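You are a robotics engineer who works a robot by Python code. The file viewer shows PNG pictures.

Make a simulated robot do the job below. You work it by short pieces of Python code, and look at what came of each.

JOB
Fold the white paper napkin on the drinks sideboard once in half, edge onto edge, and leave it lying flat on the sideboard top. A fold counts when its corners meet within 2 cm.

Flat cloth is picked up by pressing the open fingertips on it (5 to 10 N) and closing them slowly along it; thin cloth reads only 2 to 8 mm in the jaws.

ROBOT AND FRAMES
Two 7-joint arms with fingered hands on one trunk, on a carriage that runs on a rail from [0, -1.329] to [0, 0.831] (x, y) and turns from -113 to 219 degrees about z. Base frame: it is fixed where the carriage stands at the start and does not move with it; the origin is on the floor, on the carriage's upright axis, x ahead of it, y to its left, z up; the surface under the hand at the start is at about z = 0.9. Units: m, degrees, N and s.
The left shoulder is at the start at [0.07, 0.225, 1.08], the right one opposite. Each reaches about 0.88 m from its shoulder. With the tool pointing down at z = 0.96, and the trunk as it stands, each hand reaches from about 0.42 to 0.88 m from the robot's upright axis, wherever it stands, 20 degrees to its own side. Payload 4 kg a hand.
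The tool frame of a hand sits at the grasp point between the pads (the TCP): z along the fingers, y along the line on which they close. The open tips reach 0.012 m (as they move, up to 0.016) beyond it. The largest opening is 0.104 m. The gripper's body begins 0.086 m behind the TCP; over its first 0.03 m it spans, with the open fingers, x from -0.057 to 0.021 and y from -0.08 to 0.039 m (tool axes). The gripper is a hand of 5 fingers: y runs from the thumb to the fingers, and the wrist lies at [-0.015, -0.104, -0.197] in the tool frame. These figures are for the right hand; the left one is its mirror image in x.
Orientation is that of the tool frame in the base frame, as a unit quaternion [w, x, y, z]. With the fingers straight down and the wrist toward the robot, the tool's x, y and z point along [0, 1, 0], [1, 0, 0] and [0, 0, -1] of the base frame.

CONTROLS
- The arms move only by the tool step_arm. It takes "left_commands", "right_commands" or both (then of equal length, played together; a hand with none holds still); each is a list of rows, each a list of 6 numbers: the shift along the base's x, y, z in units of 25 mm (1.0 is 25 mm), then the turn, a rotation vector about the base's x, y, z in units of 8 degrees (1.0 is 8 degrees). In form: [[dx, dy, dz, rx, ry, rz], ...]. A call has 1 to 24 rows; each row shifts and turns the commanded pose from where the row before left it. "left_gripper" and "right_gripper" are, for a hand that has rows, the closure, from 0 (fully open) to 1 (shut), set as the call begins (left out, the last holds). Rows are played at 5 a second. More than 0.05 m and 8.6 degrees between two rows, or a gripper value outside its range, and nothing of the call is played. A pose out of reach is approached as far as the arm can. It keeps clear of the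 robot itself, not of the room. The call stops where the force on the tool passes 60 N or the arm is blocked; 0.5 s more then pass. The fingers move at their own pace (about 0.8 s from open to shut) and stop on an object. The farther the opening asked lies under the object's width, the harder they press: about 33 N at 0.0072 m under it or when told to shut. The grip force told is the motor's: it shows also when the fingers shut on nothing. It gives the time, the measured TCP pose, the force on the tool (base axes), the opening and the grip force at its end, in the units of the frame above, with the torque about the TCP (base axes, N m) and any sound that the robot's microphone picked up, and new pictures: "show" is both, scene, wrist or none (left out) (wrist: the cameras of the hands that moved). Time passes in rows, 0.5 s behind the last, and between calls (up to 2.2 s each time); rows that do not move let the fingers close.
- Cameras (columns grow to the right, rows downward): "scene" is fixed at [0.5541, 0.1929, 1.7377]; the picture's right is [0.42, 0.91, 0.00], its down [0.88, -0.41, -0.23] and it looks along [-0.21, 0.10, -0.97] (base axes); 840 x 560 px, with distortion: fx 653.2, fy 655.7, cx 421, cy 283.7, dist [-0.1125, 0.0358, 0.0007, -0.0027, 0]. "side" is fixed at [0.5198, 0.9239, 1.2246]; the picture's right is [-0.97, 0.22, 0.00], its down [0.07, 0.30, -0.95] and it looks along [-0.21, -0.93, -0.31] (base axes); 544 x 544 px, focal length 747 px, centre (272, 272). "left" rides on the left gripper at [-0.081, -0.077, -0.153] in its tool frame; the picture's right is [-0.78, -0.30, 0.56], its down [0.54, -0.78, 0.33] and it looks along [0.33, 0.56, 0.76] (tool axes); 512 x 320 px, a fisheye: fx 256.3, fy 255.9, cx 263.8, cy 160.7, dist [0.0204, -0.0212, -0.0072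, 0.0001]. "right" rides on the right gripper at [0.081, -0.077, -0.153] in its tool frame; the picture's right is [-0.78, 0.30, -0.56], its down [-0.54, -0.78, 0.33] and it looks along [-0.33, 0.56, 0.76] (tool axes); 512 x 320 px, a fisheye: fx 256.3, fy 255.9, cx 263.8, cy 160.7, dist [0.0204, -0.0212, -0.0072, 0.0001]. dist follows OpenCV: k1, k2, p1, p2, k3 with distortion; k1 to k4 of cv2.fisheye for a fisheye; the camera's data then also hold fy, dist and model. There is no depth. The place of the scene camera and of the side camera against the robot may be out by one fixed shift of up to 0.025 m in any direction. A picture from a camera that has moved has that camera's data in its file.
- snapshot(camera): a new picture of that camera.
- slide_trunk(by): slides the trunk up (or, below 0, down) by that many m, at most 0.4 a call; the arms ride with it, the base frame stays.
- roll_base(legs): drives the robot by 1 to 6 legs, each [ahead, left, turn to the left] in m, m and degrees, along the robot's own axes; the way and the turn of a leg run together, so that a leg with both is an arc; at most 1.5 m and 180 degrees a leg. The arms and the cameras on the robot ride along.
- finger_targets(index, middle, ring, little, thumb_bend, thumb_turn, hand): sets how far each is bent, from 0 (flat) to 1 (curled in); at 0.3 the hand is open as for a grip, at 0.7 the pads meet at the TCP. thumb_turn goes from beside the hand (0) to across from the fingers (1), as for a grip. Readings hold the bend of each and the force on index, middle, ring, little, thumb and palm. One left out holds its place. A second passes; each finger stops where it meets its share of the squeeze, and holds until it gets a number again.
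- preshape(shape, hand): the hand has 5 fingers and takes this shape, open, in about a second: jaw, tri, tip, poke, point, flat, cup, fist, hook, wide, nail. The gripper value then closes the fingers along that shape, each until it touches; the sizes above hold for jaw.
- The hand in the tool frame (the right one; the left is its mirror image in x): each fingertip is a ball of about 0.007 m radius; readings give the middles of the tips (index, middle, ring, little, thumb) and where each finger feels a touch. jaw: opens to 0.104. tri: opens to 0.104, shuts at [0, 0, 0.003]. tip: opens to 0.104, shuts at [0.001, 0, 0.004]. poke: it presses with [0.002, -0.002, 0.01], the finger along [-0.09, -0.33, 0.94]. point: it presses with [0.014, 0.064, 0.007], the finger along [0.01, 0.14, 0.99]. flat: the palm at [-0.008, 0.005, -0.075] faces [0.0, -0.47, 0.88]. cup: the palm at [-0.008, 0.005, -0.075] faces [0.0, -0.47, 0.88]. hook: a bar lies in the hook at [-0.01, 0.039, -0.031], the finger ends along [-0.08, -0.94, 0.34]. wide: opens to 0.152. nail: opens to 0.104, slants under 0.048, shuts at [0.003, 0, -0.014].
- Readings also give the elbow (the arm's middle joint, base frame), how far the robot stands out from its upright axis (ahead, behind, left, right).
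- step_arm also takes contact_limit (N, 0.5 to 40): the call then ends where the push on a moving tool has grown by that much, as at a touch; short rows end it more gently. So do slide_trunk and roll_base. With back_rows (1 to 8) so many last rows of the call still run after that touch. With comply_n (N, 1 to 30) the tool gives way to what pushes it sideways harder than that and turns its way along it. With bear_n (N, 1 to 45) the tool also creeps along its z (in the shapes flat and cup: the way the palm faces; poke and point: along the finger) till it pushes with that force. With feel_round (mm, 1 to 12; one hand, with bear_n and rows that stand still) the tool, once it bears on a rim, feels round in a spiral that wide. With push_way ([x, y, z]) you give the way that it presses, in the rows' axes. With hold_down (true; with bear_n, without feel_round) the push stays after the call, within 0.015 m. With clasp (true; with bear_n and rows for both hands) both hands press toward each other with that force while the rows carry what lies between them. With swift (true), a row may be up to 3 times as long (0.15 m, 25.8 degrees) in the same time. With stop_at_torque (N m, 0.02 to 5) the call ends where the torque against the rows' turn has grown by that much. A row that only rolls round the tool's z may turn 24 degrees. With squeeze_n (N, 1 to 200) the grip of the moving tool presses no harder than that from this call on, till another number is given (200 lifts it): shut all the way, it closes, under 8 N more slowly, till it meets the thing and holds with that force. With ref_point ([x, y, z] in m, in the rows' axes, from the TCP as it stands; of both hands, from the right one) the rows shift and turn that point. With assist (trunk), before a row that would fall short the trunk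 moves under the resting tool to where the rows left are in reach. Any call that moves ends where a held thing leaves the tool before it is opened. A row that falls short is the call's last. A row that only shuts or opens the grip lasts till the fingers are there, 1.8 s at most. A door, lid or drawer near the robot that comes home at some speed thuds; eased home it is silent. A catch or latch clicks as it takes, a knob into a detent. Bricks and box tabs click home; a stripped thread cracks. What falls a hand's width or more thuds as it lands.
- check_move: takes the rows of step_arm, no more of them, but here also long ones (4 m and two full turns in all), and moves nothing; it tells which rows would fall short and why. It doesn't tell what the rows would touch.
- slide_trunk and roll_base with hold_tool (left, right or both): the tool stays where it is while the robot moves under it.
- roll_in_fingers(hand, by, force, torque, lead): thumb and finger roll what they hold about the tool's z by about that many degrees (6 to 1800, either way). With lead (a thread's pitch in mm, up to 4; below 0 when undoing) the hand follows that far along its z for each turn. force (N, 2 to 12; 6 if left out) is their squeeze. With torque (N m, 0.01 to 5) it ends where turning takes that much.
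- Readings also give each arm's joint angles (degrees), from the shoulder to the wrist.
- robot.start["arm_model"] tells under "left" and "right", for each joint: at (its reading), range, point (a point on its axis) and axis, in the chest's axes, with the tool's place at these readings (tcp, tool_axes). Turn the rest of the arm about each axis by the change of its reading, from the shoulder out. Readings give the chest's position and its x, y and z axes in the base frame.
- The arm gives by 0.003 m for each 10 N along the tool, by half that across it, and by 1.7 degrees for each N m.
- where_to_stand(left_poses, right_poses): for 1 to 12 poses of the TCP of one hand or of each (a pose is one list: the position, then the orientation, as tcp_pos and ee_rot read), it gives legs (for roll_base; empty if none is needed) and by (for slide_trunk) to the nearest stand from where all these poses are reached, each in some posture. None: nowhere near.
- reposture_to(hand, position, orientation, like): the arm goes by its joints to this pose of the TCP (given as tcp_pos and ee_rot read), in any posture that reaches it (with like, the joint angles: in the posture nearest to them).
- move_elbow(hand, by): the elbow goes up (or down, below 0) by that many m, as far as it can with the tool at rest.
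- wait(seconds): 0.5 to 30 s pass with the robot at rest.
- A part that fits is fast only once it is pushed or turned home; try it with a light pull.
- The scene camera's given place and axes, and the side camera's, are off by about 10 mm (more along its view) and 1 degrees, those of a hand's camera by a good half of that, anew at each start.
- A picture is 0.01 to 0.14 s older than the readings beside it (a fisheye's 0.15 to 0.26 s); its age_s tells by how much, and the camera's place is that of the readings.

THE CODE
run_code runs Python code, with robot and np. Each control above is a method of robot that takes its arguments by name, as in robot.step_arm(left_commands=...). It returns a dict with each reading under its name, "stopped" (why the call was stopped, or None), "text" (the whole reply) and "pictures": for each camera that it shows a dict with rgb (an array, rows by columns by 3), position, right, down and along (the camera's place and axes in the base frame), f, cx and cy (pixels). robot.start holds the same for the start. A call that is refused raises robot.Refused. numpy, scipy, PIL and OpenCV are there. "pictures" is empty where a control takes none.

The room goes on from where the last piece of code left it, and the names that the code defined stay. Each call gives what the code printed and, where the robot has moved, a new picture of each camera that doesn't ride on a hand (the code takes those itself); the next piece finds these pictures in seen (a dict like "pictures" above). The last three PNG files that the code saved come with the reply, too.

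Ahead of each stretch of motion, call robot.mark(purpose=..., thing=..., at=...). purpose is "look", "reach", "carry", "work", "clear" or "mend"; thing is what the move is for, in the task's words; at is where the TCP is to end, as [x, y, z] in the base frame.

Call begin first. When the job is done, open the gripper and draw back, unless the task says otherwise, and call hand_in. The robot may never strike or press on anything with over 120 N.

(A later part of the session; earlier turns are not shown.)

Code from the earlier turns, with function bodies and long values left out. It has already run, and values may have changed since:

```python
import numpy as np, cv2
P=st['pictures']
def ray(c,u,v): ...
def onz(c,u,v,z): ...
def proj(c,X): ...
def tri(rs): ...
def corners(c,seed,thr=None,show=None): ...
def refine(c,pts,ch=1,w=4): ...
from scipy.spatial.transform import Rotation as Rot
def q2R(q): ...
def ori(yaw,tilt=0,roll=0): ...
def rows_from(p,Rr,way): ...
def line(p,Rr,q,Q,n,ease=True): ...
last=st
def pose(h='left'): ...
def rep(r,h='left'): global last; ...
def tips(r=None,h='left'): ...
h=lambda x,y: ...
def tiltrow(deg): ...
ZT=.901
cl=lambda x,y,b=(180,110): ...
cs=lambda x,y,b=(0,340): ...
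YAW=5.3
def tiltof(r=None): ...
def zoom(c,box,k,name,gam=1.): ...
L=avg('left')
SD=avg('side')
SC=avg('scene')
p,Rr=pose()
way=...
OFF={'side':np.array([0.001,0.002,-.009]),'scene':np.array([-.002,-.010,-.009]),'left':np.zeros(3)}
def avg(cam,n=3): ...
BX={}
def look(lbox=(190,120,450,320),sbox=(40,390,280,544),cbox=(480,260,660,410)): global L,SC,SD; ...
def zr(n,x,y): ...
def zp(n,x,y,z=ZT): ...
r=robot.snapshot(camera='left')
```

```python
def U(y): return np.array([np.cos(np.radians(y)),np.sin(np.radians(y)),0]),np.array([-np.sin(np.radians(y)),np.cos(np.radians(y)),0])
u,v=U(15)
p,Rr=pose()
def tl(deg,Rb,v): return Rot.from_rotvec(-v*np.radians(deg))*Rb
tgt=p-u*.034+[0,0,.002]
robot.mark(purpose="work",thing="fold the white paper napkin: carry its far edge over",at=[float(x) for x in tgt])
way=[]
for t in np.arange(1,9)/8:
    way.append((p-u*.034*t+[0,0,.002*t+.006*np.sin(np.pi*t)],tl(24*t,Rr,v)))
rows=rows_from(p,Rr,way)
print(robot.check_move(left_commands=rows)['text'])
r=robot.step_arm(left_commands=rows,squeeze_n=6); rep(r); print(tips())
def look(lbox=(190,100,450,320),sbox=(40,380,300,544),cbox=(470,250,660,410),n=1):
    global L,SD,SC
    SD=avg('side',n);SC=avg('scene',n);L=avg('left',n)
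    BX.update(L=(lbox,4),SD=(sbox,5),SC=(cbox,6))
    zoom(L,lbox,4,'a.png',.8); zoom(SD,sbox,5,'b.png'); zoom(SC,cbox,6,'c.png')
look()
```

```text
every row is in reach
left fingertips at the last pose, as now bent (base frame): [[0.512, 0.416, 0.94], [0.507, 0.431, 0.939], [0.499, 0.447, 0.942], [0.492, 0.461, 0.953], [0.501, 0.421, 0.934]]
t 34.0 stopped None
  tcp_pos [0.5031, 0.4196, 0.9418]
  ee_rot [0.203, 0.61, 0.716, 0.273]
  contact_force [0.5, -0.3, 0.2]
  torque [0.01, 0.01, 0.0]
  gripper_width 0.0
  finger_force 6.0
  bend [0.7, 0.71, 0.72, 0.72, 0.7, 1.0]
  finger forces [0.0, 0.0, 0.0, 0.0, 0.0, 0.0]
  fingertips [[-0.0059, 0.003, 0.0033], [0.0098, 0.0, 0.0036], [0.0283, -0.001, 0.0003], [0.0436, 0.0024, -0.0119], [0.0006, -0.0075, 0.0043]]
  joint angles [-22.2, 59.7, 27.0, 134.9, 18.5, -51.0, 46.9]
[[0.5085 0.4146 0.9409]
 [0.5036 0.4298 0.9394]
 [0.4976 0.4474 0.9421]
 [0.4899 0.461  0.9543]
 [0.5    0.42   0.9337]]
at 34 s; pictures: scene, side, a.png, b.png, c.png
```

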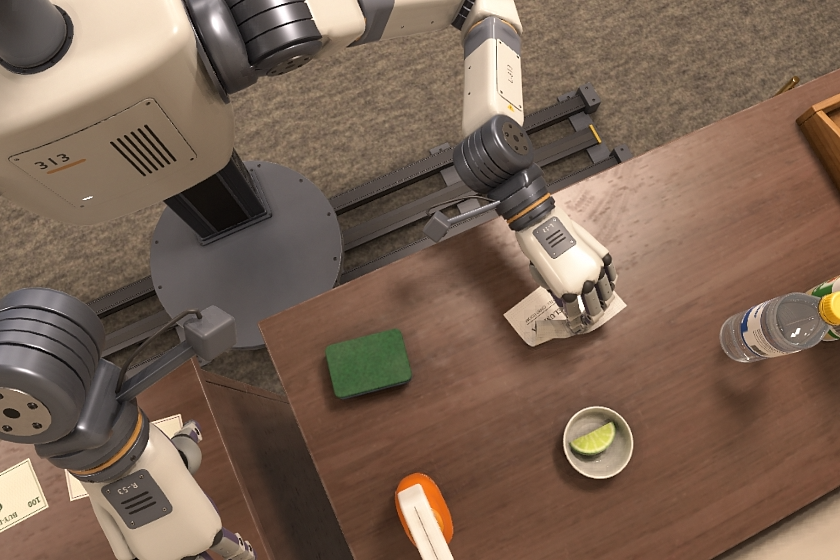

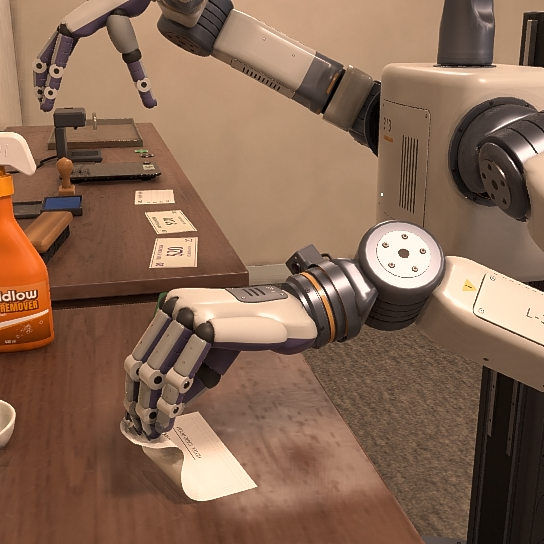

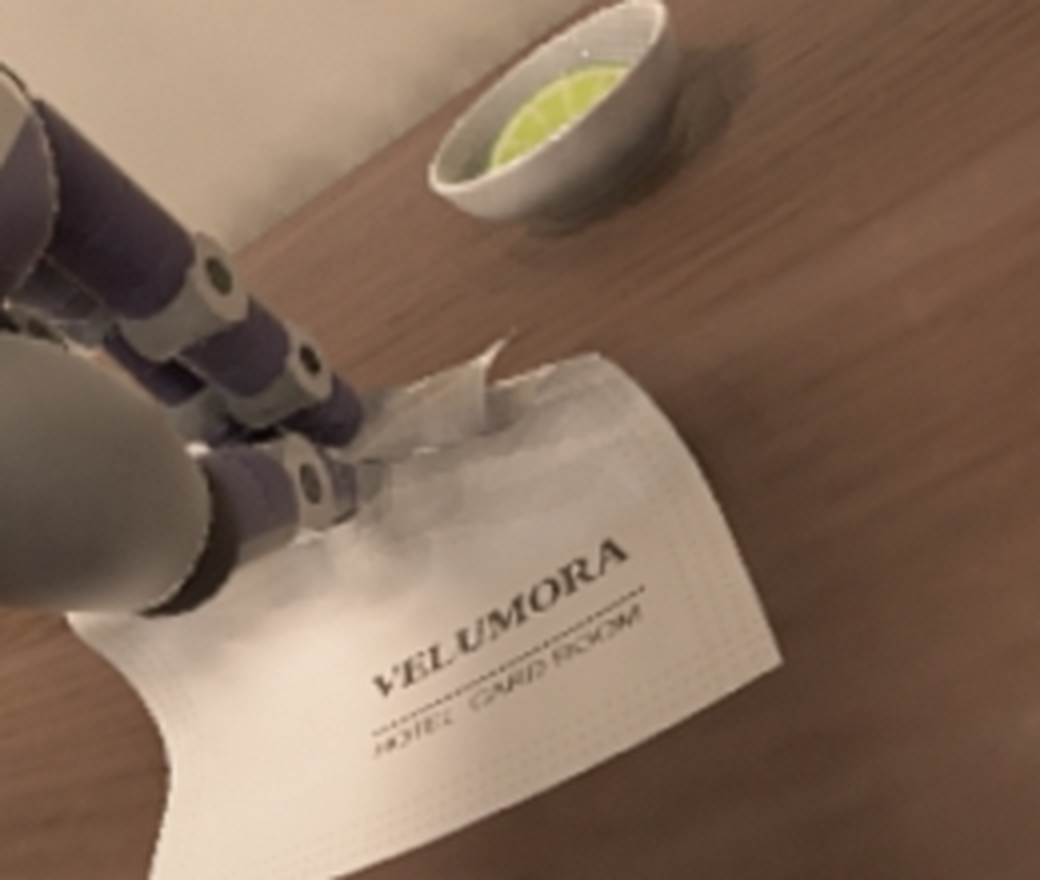

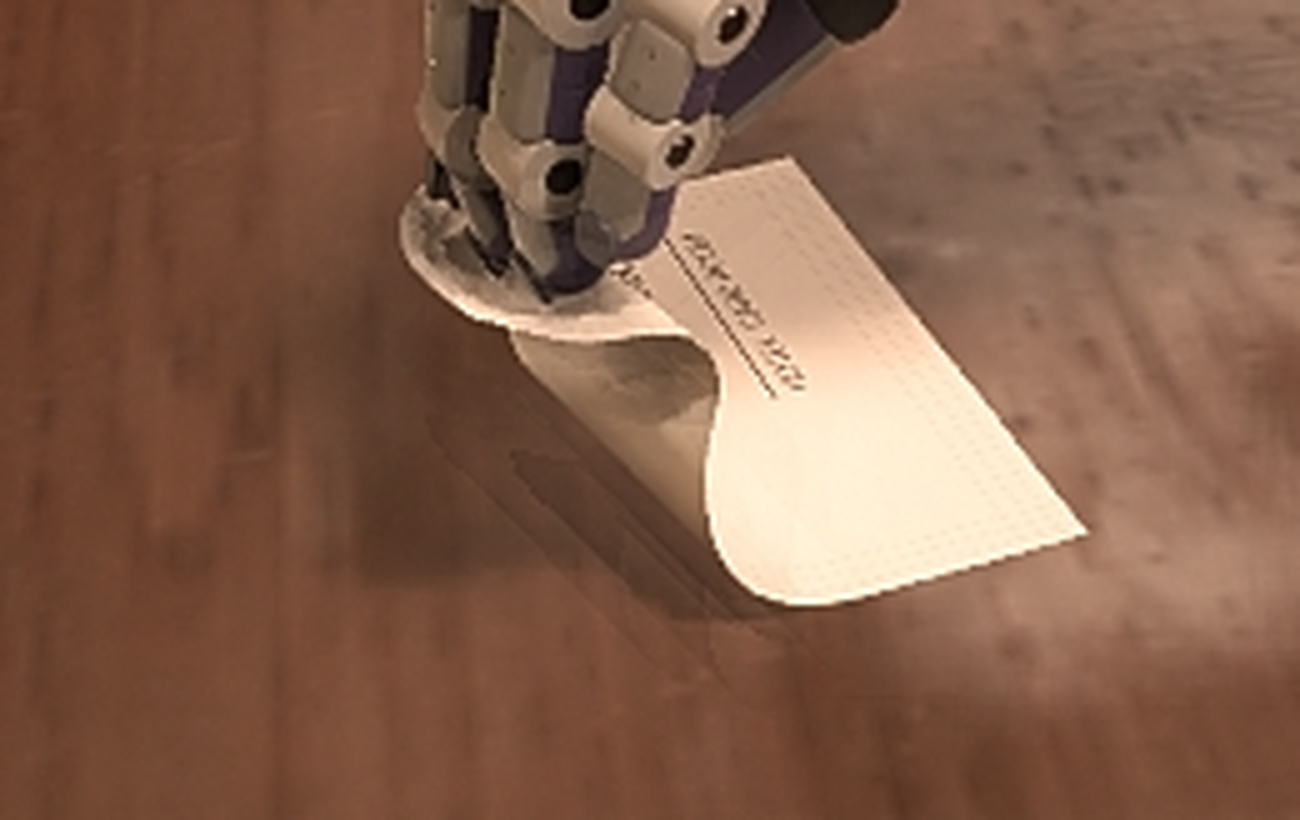

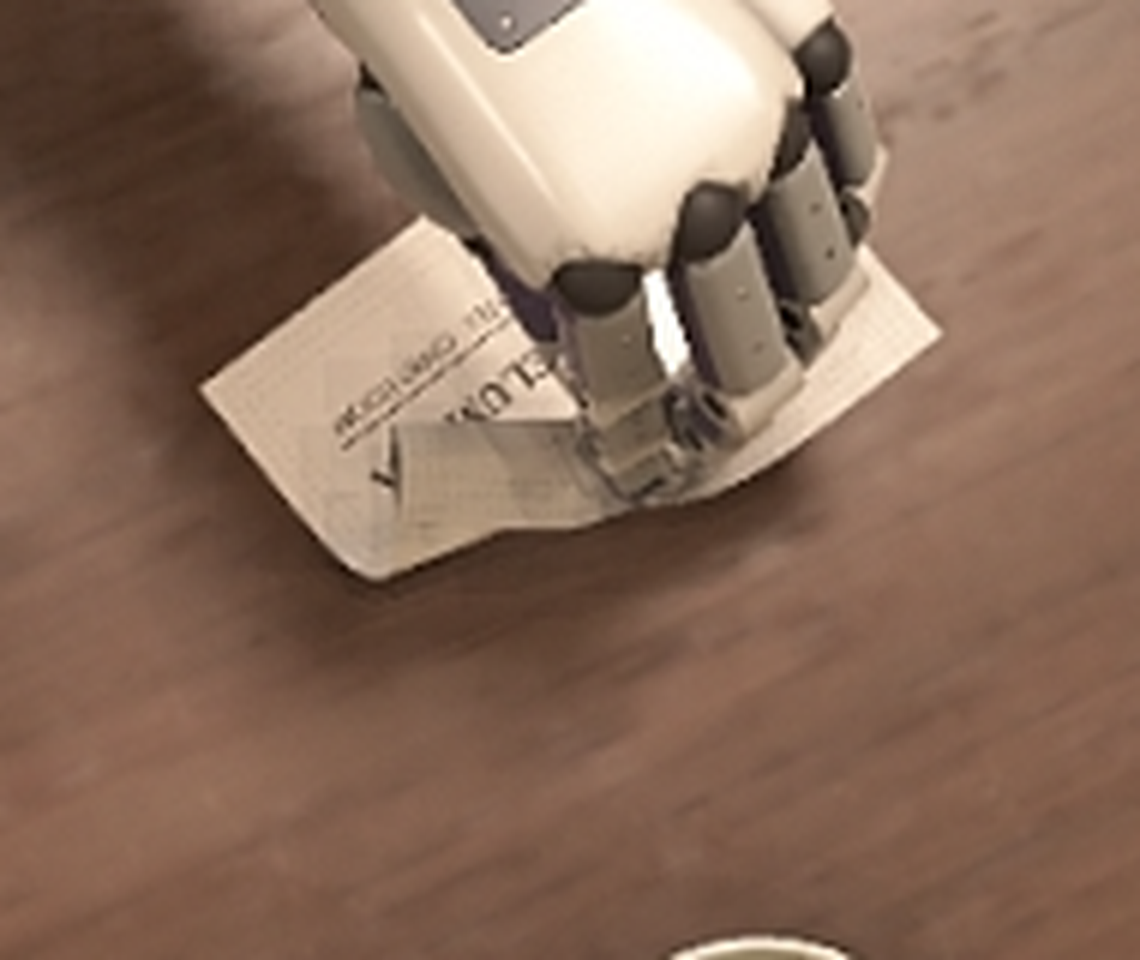

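```python
A=zp('SD',790,157);B=zp('SD',1089,534);print(A,B,zp('SC',199,388),zp('L',783,663),np.linalg.norm(A-B))
yw=np.degrees(np.arctan2(-(B-A)[0],(B-A)[1]));print(yw)
u,v=U(yw)
pts=[(1089,534),(1000,562),(900,590),(850,601),(800,606),(760,597),(725,570),(707,520),(706,470),(716,420),(721,380),(710,350),(680,335),(620,338),(560,338),(510,328)]
prof=[]
for a in pts:
    o,d=zr('SD',*a); X=o+d*((B-o)@v)/(d@v); prof.append([(X-B)@u,X[2]-ZT])
prof=np.array(prof)*1000;print(np.c_[prof,np.r_[0,np.cumsum(np.linalg.norm(np.diff(prof,axis=0),axis=1))]].round(1))
M=(A+B)/2;print('pinch',(tips()[[0,4]].mean(0)-M)@u,(tips()[[0,4]].mean(0)-M)@v)
print('C',tri([zr('SD',510,328),zr('SC',943,332)]),'D',tri([zr('L',512,330),zr('SC',398,512)]))
```

```text
[0.4545 0.3473 0.901 ] [0.427  0.4688 0.901 ] [0.4546 0.3452 0.901 ] [0.4526 0.3483 0.901 ] 0.12461536159221813
12.746164535080894
[[ -0.    0.    0. ]
 [ 14.   -0.6  14. ]
 [ 29.4  -0.6  29.4]
 [ 37.   -0.1  37. ]
 [ 44.4   1.3  44.6]
 [ 50.2   4.5  51.2]
 [ 55.1  10.3  58.8]
 [ 57.4  19.   67.7]
 [ 57.2  26.8  75.6]
 [ 55.5  34.1  83.1]
 [ 54.5  40.1  89.1]
 [ 55.9  45.1  94.3]
 [ 60.   48.5  99.6]
 [ 68.3  50.2 108.1]
 [ 76.4  52.3 116.5]
 [ 83.   55.5 123.8]]
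pinch 0.06391860247450674 -0.0049943031028502295
C (array([0.5117, 0.4795, 0.9518]), [np.float64(0.003955423463441011), np.float64(0.003955423463441107)]) D (array([0.4986, 0.3659, 0.9414]), [np.float64(0.0033331379927961347), np.float64(0.0033331379927963073)])
at 34 s; pictures: none, as the robot has not moved
```

```python
from scipy.optimize import minimize
def solve(Lg,mu,H,tilt,Ltot=90,n=30,th0=None):
    ds=Ltot/n; EI=Lg**3
    # from the pinch outward; angle from +x, start direction: tilt forward of straight down
    a0=np.radians(-90+tilt)
    th=np.linspace(a0,-np.pi,n) if th0 is None else th0
    if th0 is None: th=np.maximum(a0-np.arange(n)*ds/max(H/1.7,6),-np.pi)
    F=mu*40
    for it in range(25):
        def E(t):
            z=H+np.cumsum(np.sin(t))*ds; x=np.cumsum(np.cos(t))*ds
            d=np.diff(np.r_[a0,t]); pen=np.minimum(z,0); k=30
            e=.5*EI*(d@d)/ds+ds*z.sum()+.5*k*ds*(pen@pen)-F*x[-1]
            gz=ds*(1+k*pen); Gz=np.cumsum(gz[::-1])[::-1]
            g=EI*(d-np.r_[d[1:],0])/ds+Gz*np.cos(t)*ds+F*np.sin(t)*ds
            return e,g
        th=minimize(E,th,jac=True,method='L-BFGS-B',options=dict(maxiter=2000)).x
        z=H+np.cumsum(np.sin(th))*ds; N=-(30*ds*np.minimum(z,0)).sum()
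        F=.6*F+.4*mu*N
    x=np.cumsum(np.cos(th))*ds
    return -x[-1],x.max()-x[-1],N
for Lg in (11,14,17,20):
  for mu in (.2,.35,.5,.8):
    print(Lg,mu,[tuple(np.round(solve(Lg,mu,H,t)[:2]).astype(int).tolist()) for H,t in [(37,15),(37,40),(28,40),(20,40),(16,45),(16,20)]])
```

```text
11 0.2 [(-68, 0), (-69, 0), (-77, 0), (-82, 0), (-84, 0), (-83, 0)]
11 0.35 [(-70, 0), (-71, 0), (-78, 0), (-83, 0), (-85, 0), (-84, 0)]
11 0.5 [(-71, 0), (-72, 0), (-78, 0), (-83, 0), (-85, 0), (-84, 0)]
11 0.8 [(-57, 0), (-57, 0), (-64, 0), (-84, 0), (-86, 0), (-69, 0)]
14 0.2 [(-69, 0), (-71, 0), (-78, 0), (-83, 0), (-85, 0), (77, 78)]
14 0.35 [(-70, 0), (-72, 0), (-78, 0), (-83, 0), (-85, 0), (-84, 0)]
14 0.5 [(-72, 0), (-73, 0), (-79, 0), (-83, 0), (-85, 0), (-59, 0)]
14 0.8 [(-73, 0), (-74, 0), (-80, 0), (-84, 0), (-86, 0), (-85, 0)]
17 0.2 [(55, 60), (44, 56), (54, 64), (69, 73), (73, 77), (78, 79)]
17 0.35 [(-71, 0), (-73, 0), (-79, 0), (-83, 0), (-85, 0), (74, 77)]
17 0.5 [(-72, 0), (-74, 0), (-80, 0), (-84, 0), (-86, 0), (-84, 0)]
17 0.8 [(-73, 0), (-75, 0), (-80, 0), (-84, 0), (-86, 0), (-46, 0)]
20 0.2 [(60, 62), (50, 58), (61, 67), (71, 74), (74, 77), (79, 79)]
20 0.35 [(-72, 0), (-74, 0), (-80, 0), (-84, 0), (-86, 0), (77, 78)]
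20 0.5 [(-72, 0), (-75, 0), (-80, 0), (-84, 0), (-86, 0), (-84, 0)]
20 0.8 [(-73, 0), (-75, 0), (-81, 0), (-84, 0), (-86, 0), (-85, 0)]
at 34 s; pictures: none, as the robot has not moved
```

```python
def solve(Lg,d,H,tilt,Ltot=90,n=30,th0=None):
    ds=Ltot/n; EI=Lg**3; a0=np.radians(-90+tilt); k=30;kx=200
    th=np.maximum(a0-(np.arange(n)+.5)*ds/max(H/1.7,6),-np.pi) if th0 is None else th0
    def E(t):
        z=H+np.cumsum(np.sin(t))*ds; x=np.cumsum(np.cos(t))*ds
        dd=np.diff(np.r_[a0,t]); pen=np.minimum(z,0); F=-kx*(x[-1]+d)
        e=.5*EI*(dd@dd)/ds+ds*z.sum()+.5*k*ds*(pen@pen)+.5*kx*(x[-1]+d)**2
        gz=ds*(1+k*pen); Gz=np.cumsum(gz[::-1])[::-1]
        return e,EI*(dd-np.r_[dd[1:],0])/ds+Gz*np.cos(t)*ds+F*np.sin(t)*ds
    th=minimize(E,th,jac=True,method='L-BFGS-B',options=dict(maxiter=5000,ftol=1e-13)).x
    z=H+np.cumsum(np.sin(th))*ds; x=np.cumsum(np.cos(th))*ds
    return -kx*(x[-1]+d)/(-(k*ds*np.minimum(z,0)).sum()),th,x+d,z
for Lg in (11,14,18):
  for H,t in [(37,10),(37,40),(27,10),(27,45),(17,10),(17,45)]:
    th=None;o=[]
    for d in (70,64,55,45,35,25):
        m,th,x,z=solve(Lg,d,H,t,th0=th);o.append(round(float(m),2))
    print(Lg,H,t,o)
```

```text
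11 37 10 [-0.5, -0.09, 0.09, 0.15, 0.16, 0.16]
11 37 40 [-0.75, -0.19, 0.05, 0.13, 0.15, 0.16]
11 27 10 [0.02, 0.12, 0.15, 0.14, 0.12, 0.11]
11 27 45 [-0.11, 0.05, 0.12, 0.13, 0.13, 0.12]
11 17 10 [0.19, 0.16, 0.11, 0.08, 0.06, 0.05]
11 17 45 [0.11, 0.12, 0.11, 0.09, 0.08, 0.07]
14 37 10 [-0.54, -0.05, 0.15, 0.19, 0.19, 0.18]
14 37 40 [-1.03, -0.25, 0.07, 0.16, 0.18, 0.19]
14 27 10 [0.08, 0.19, 0.2, 0.17, 0.14, 0.13]
14 27 45 [-0.16, 0.07, 0.15, 0.16, 0.15, 0.14]
14 17 10 [0.27, 0.21, 0.13, 0.08, 0.06, 0.04]
14 17 45 [0.16, 0.16, 0.13, 0.09, 0.07, 0.07]
18 37 10 [-0.59, 0.03, 0.24, 0.26, 0.24, 0.21]
18 37 40 [-1.65, -0.35, 0.1, 0.21, 0.22, 0.21]
18 27 10 [0.19, 0.3, 0.27, 0.21, 0.16, 0.12]
18 27 45 [-0.25, 0.1, 0.2, 0.19, 0.16, 0.14]
18 17 10 [0.37, 0.28, 0.16, 0.08, 0.04, 0.01]
18 17 45 [0.23, 0.21, 0.15, 0.09, 0.06, 0.04]
at 34 s; pictures: none, as the robot has not moved
```

```python
p,Rr=pose()
path=[(.001,.004),(.003,.009),(.006,.013),(.010,.016),(.014,.017),(.018,.0175),(.022,.018),(.026,.018),(.029,.018)]
way=[(p-u*a-[0,0,b],tl(3*(i+1)/len(path),Rr,v)) for i,(a,b) in enumerate(path)]
robot.mark(purpose="work",thing="fold the white paper napkin: lay its far edge onto the near edge",at=[float(x) for x in way[-1][0]])
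rows=rows_from(p,Rr,way)
c=robot.check_move(left_commands=rows)['text'];print(c)
if c.startswith('every'):
    r=robot.step_arm(left_commands=rows,contact_limit=5); rep(r); print(tips(),r['left_elbow'])
    look()
```

```text
every row is in reach
left fingertips at the last pose, as now bent (base frame): [[0.483, 0.409, 0.922], [0.478, 0.424, 0.921], [0.471, 0.441, 0.924], [0.463, 0.454, 0.935], [0.473, 0.414, 0.915]]
t 36.3 stopped None
  tcp_pos [0.4771, 0.4146, 0.9236]
  ee_rot [0.219, 0.603, 0.71, 0.291]
  contact_force [0.1, 0.5, -0.2]
  torque [-0.03, -0.03, 0.01]
  gripper_width 0.0
  finger_force 5.9
  bend [0.7, 0.71, 0.72, 0.72, 0.7, 1.0]
  finger forces [0.1, 0.1, 0.0, 0.1, 0.0, 0.0]
  fingertips [[-0.0059, 0.003, 0.0033], [0.0098, 0.0, 0.0036], [0.0283, -0.001, 0.0003], [0.0436, 0.0024, -0.0119], [0.0006, -0.0075, 0.0043]]
  joint angles [-29.0, 50.6, 29.9, 139.1, 12.6, -46.3, 44.3]
[[0.4825 0.4096 0.923 ]
 [0.4777 0.4248 0.9213]
 [0.4716 0.4424 0.9238]
 [0.4633 0.456  0.9357]
 [0.4744 0.4151 0.9154]] [-0.0159, 0.4948, 0.8908]
at 36 s; pictures: scene, side, a.png, b.png, c.png
```

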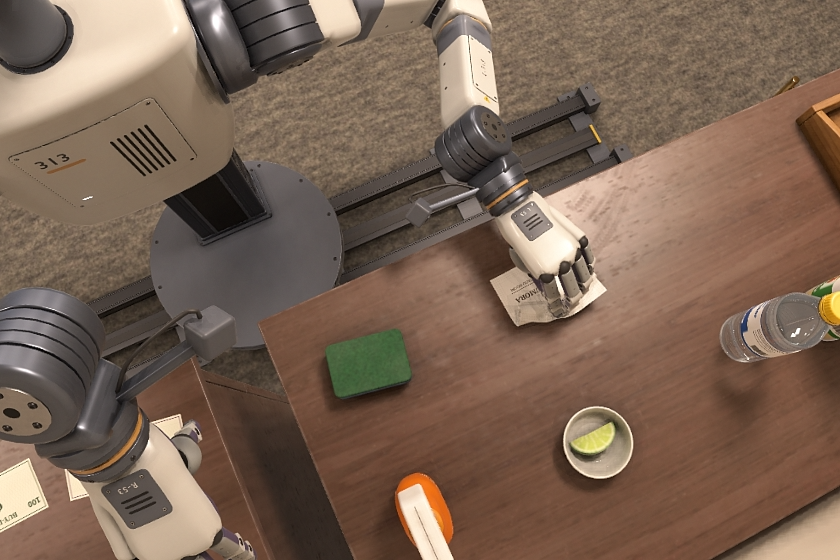

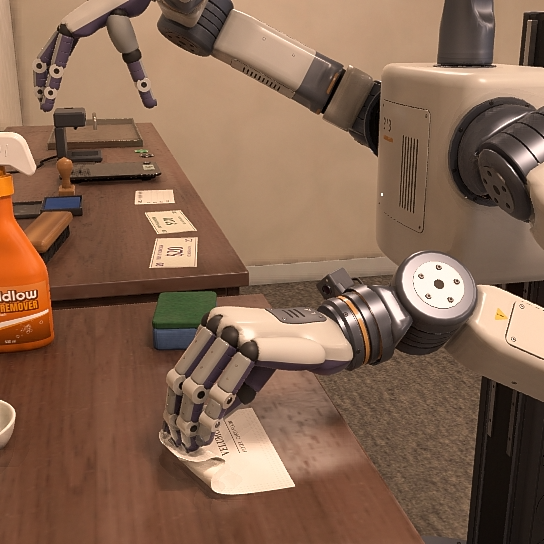

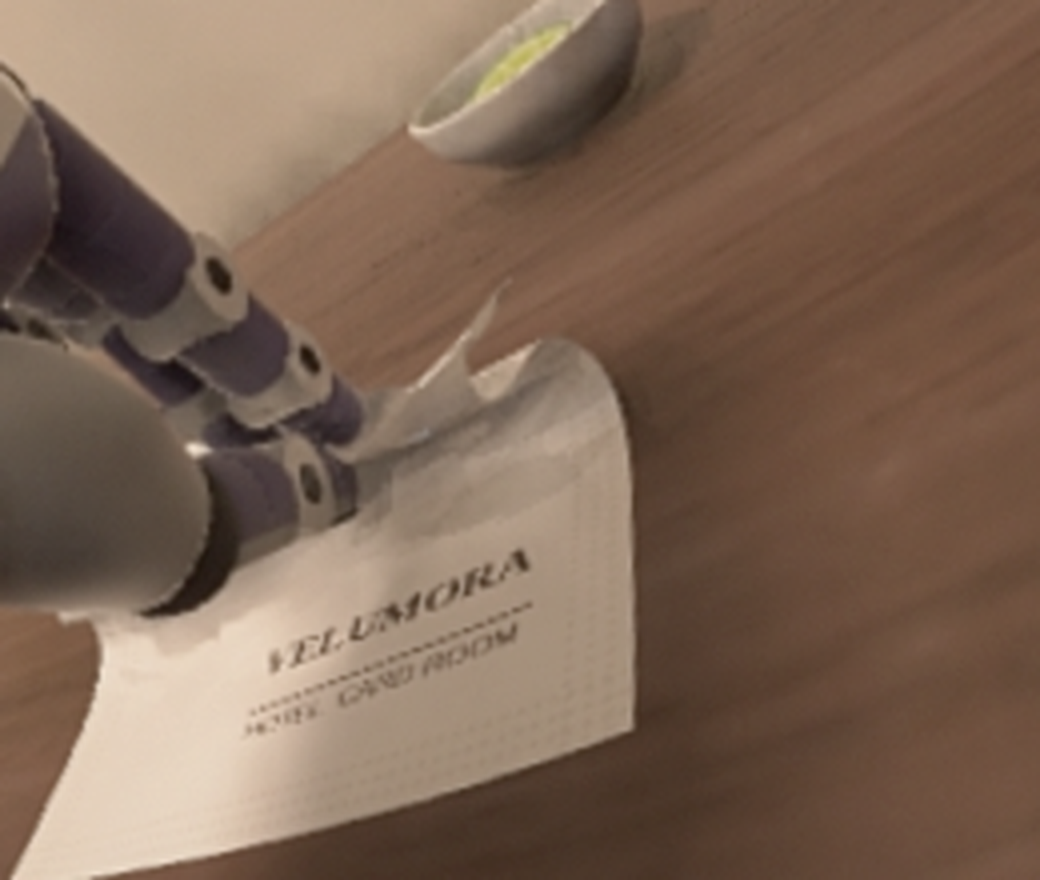

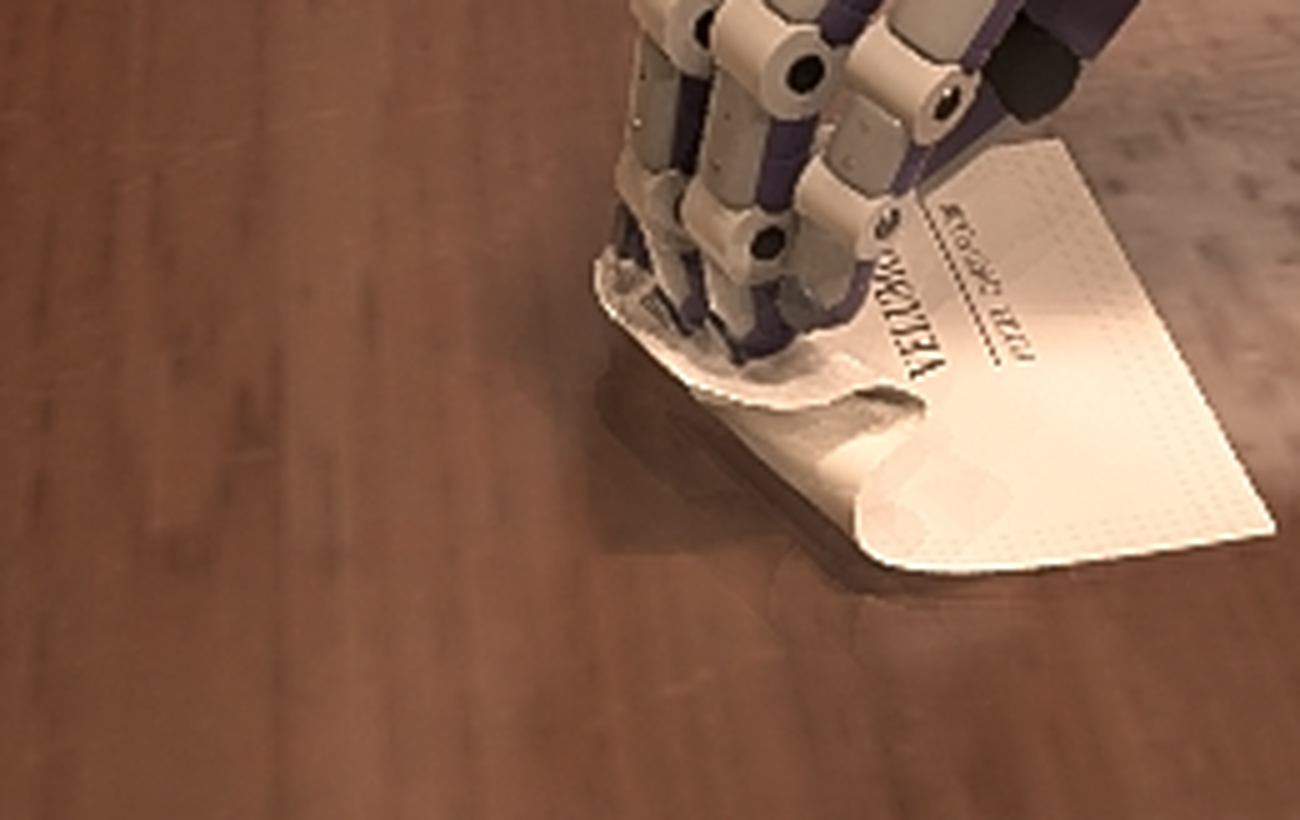

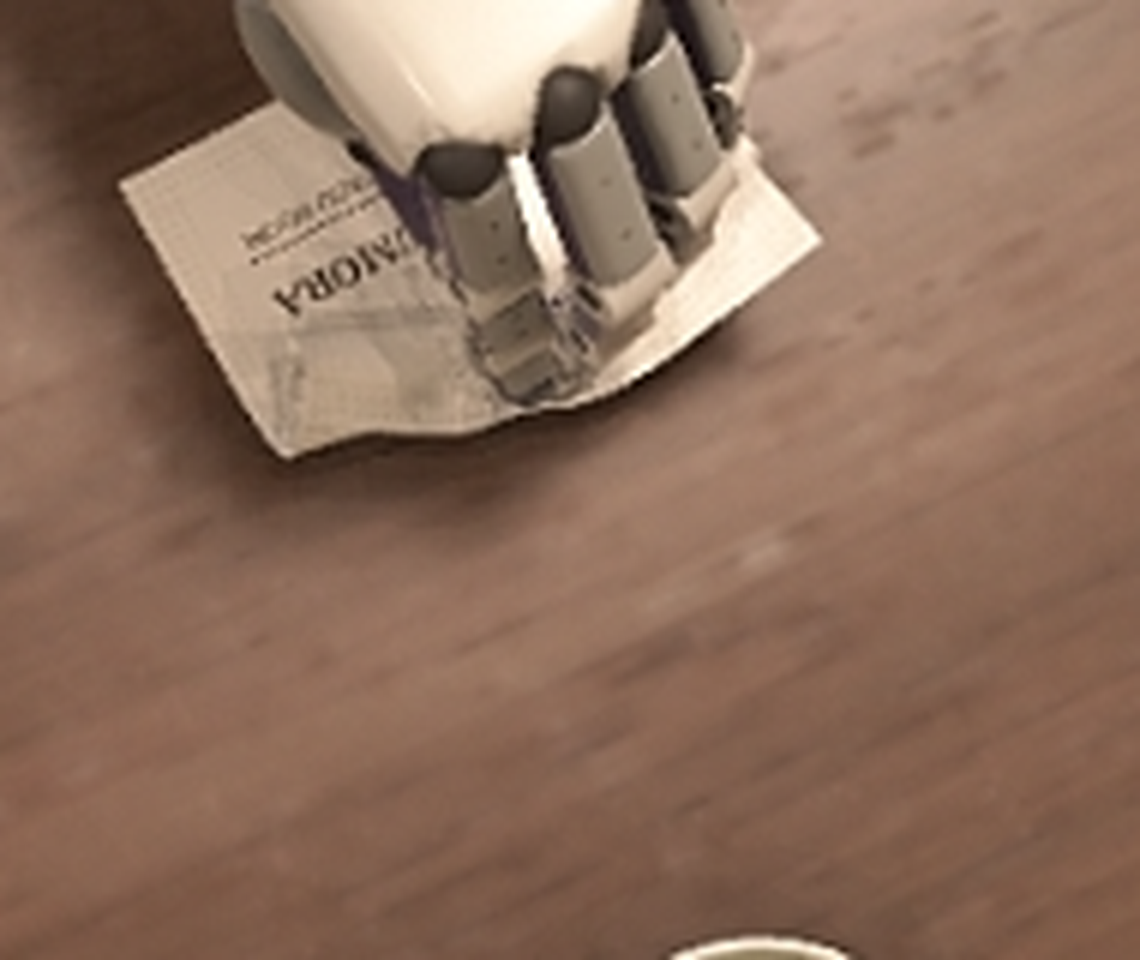

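```python
look(sbox=(120,380,330,520))
A=zp('SC',118,184);B=onz(SD,40+1276/5,380+531/5,ZT);print(A,B,onz(SD,40+1060/5,380+139/5,ZT),zp('L',634,729))
yw=np.degrees(np.arctan2(-(B-A)[0],(B-A)[1]));print(yw)
# spray bottle
S0=dict(P['scene']);S0['position']=S0['position']+OFF['scene']
print('head rear',tri([ray(S0,408,490),ray(P['right'],*h(275,148))]))
print('bottle base',onz(P['right'],*h(255,297),.905),onz(P['left'],*h(885,98),.905),onz(P['left'],*h(903,80),.92))
Sd0=dict(P['side']);Sd0['position']=Sd0['position']+OFF['side']
for a in [(35,170),(20,133),(53,300),(14,190)]:
    o,d=ray(Sd0,*a);print(a,o+d*(.16-o[1])/d[1])
print('sponge',[onz(S0,*a,.935) for a in [(402,330),(411,378),(337,398),(326,347)]])
print('left cam',L['position'],last['left_elbow'],last['right_tcp_pos'],last['right_elbow'])
p,Rr=pose();u,v=U(yw)
print(robot.check_move(left_commands=rows_from(p,Rr,[(p-u*a,Rr) for a in (.01,.02,.03,.04,.05,.06)]))['text'])
```

```text
[0.4069 0.3494 0.901 ] [0.4003 0.4747 0.901 ] [0.4074 0.3522 0.901 ] [0.4056 0.3526 0.901 ]
3.0097855785747267
head rear (array([0.5883, 0.1541, 1.0934]), [np.float64(0.0022401205517951486), np.float64(0.002240120551795159)])
bottle base [0.5958 0.1466 0.905 ] [0.5935 0.1646 0.905 ] [0.5879 0.1437 0.92  ]
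(35, 170) [0.5853 0.16   1.0837]
(20, 133) [0.5958 0.16   1.1202]
(53, 300) [0.5802 0.16   0.9467]
(14, 190) [0.607  0.16   1.0646]
sponge [array([0.4235, 0.2173, 0.935 ]), array([0.4813, 0.2027, 0.935 ]), array([0.4654, 0.1119, 0.935 ]), array([0.4031, 0.1243, 0.935 ])]
left cam [0.3337 0.303  0.9807] [-0.0159, 0.4948, 0.8908] [0.5203, 0.0101, 1.137] [0.3589, -0.3069, 1.2336]
left hand would fall short: row 4, 5, 6 (row 4: joint 4 at its end (1 is at the shoulder); short by 0.005 m and 0.0 degrees; the last pose is in reach with the trunk moved by 0.05 m; with assist the robot looks for a place from which the rows are in reach)
left fingertips at the last pose, as now bent (base frame): [[0.423, 0.406, 0.922], [0.418, 0.421, 0.921], [0.411, 0.438, 0.924], [0.403, 0.451, 0.935], [0.413, 0.411, 0.915]]
at 36 s; pictures: scene, side, a.png, b.png, c.png
```

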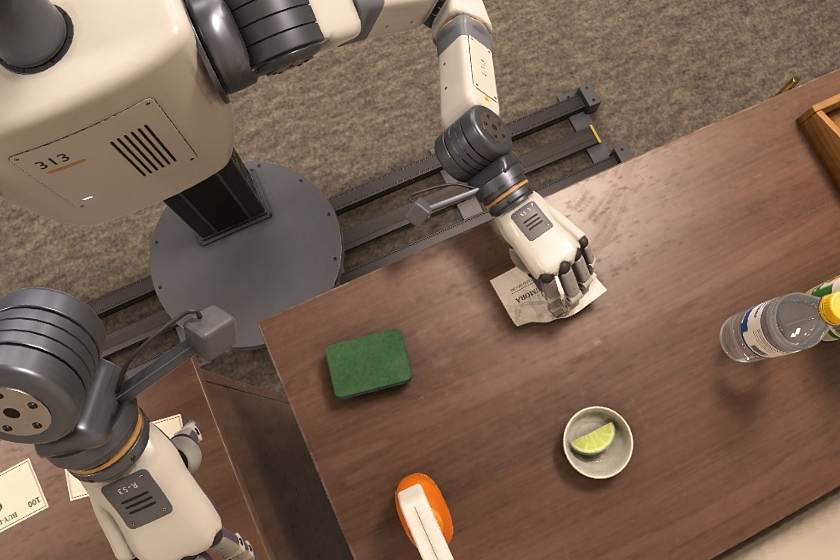

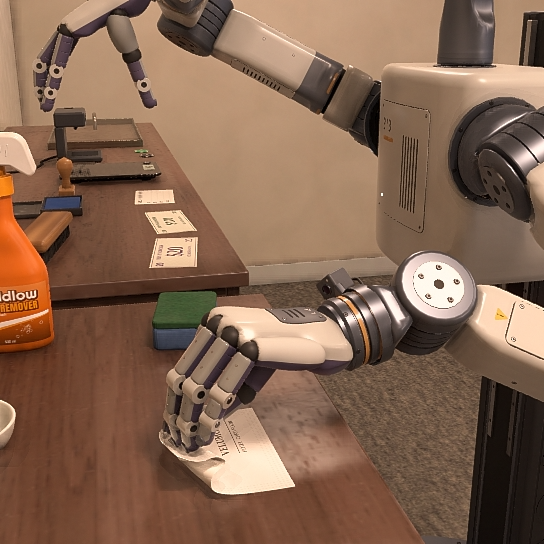

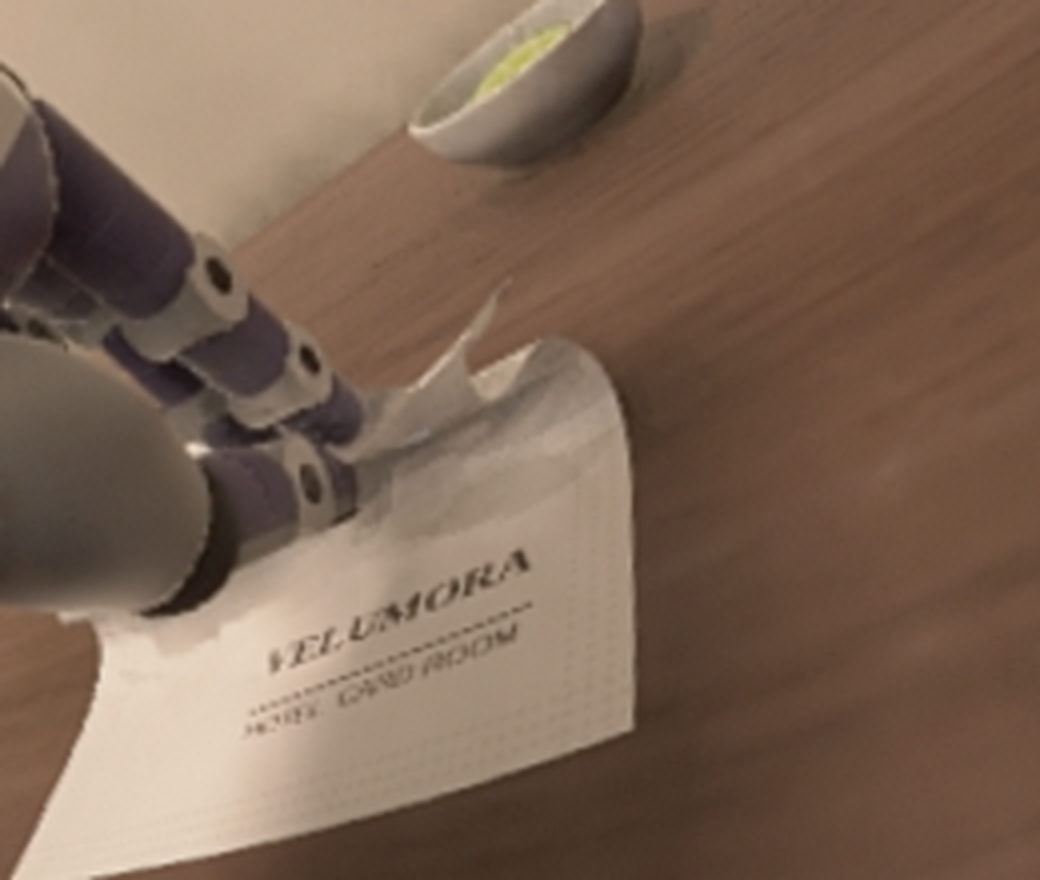

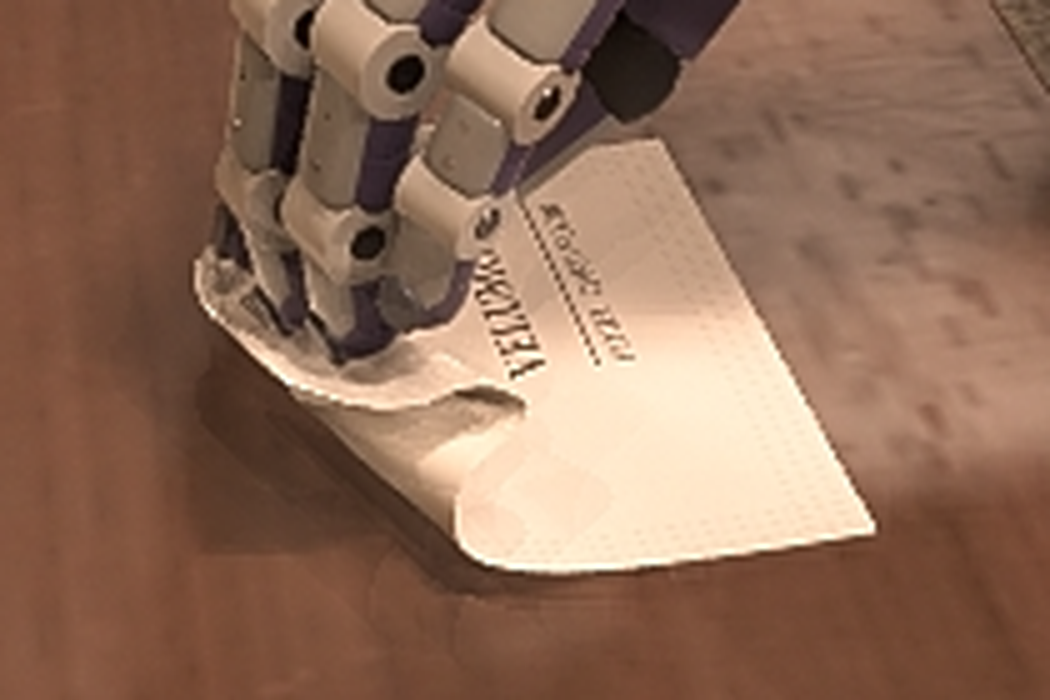

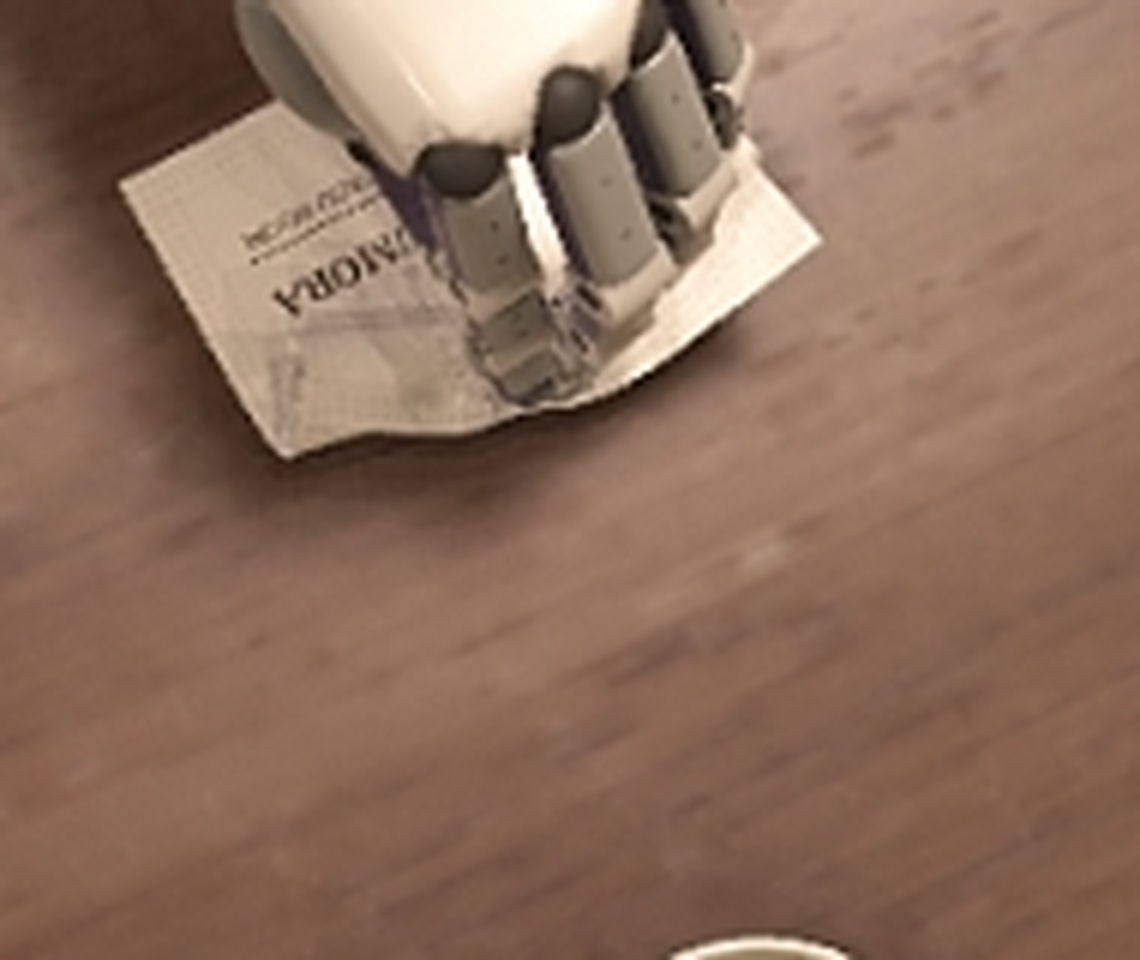

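```python
TIP=np.array([.014,.064,.007])
Qr=ori(85,3)
tip_hover=np.array([.454,.360,.935])
pr,Rr_=pose('right')
goal=tip_hover-Qr.apply(TIP);print(goal)
def bez(ps,t):
    ps=[np.array(x,float) for x in ps]
    while len(ps)>1: ps=[a+(b-a)*t for a,b in zip(ps[:-1],ps[1:])]
    return ps[0]
n=16
ts=np.arange(1,n+1)/n; ts=.5*ts+.5*(1-np.cos(np.pi*ts))/2
rv=(Qr*Rr_.inv()).as_rotvec()
wayR=[(bez([pr,[.43,.08,1.11],[.455,.27,1.06],goal],t),Rot.from_rotvec(rv*min(1,(i+1)/14))*Rr_) for i,t in enumerate(ts)]
pl,Rl=pose('left')
wayL=[(pl+np.array([.038,.003,0])*min(1,(i+1)/9),Rl) for i in range(n)]
rowsR=rows_from(pr,Rr_,wayR);rowsL=rows_from(pl,Rl,wayL)
print(np.linalg.norm(np.array(rowsR)[:,:3],axis=1).max()*.025,np.linalg.norm(np.array(rowsR)[:,3:],axis=1).max()*8)
box=np.array([[x,y,z] for x in (-.058,.027) for y in (-.052,.074) for z in (-.129,.01)])
for (q,Q),(ql,Ql) in zip(wayR,wayL):
    X=q+Q.apply(box); cam=q+Q.apply([.081,-.077,-.153]); camL=ql+Ql.apply([-.081,-.077,-.153])
    print(q,'xmax',X[:,0].max().round(3),'y',X[:,1].min().round(3),X[:,1].max().round(3),'cams',np.linalg.norm(cam-camL).round(3))
print(robot.check_move(left_commands=rowsL,right_commands=rowsR)['text'])
print('thenar',zp('SC',238,15,.96),zp('SC',330,135,.945),zp('SC',415,165,.99))
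```

```text
[0.4623 0.2947 0.9386]
0.032148729579439046 6.074507179907279
[0.511  0.0181 1.134 ] xmax 0.591 y -0.046 0.053 cams 0.384
[0.5004 0.0294 1.1299] xmax 0.585 y -0.039 0.071 cams 0.376
[0.4895 0.0445 1.1246] xmax 0.578 y -0.028 0.093 cams 0.366
[0.4792 0.0636 1.1179] xmax 0.571 y -0.012 0.119 cams 0.354
[0.4701 0.0865 1.1095] xmax 0.563 y 0.008 0.147 cams 0.34
[0.4628 0.1125 1.0993] xmax 0.557 y 0.032 0.178 cams 0.324
[0.4577 0.1406 1.0872] xmax 0.552 y 0.059 0.211 cams 0.306
[0.4547 0.1694 1.0732] xmax 0.547 y 0.088 0.243 cams 0.286
[0.4536 0.1973 1.0574] xmax 0.544 y 0.117 0.274 cams 0.265
[0.4539 0.2228 1.04  ] xmax 0.541 y 0.144 0.301 cams 0.242
[0.4552 0.2449 1.0216] xmax 0.538 y 0.169 0.324 cams 0.22
[0.4569 0.2628 1.0028] xmax 0.534 y 0.19 0.342 cams 0.2
[0.4587 0.2762 0.9843] xmax 0.53 y 0.208 0.354 cams 0.182
[0.4603 0.2856 0.9669] xmax 0.525 y 0.222 0.362 cams 0.168
[0.4615 0.2914 0.9515] xmax 0.526 y 0.228 0.368 cams 0.152
[0.4623 0.2947 0.9386] xmax 0.527 y 0.231 0.371 cams 0.14
right hand would fall short: row 13, 14 (row 13: joint 7 at its end (1 is at the shoulder); short by 0.004 m and 1.0 degrees; another posture of the arm reaches the last pose; with assist the robot looks for a place from which the rows are in reach)
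left fingertips at the last pose, as now bent (base frame): [[0.52, 0.411, 0.922], [0.515, 0.427, 0.921], [0.509, 0.444, 0.924], [0.5, 0.457, 0.935], [0.511, 0.417, 0.915]]
right fingertips at the last pose, as now bent (base frame): [[0.461, 0.353, 0.938], [0.479, 0.352, 0.938], [0.495, 0.351, 0.942], [0.51, 0.346, 0.96], [0.457, 0.236, 0.933]]
thenar [0.3959 0.3757 0.96  ] [0.424  0.3851 0.945 ] [0.4438 0.3859 0.99  ]
at 36 s; pictures: scene, side
```

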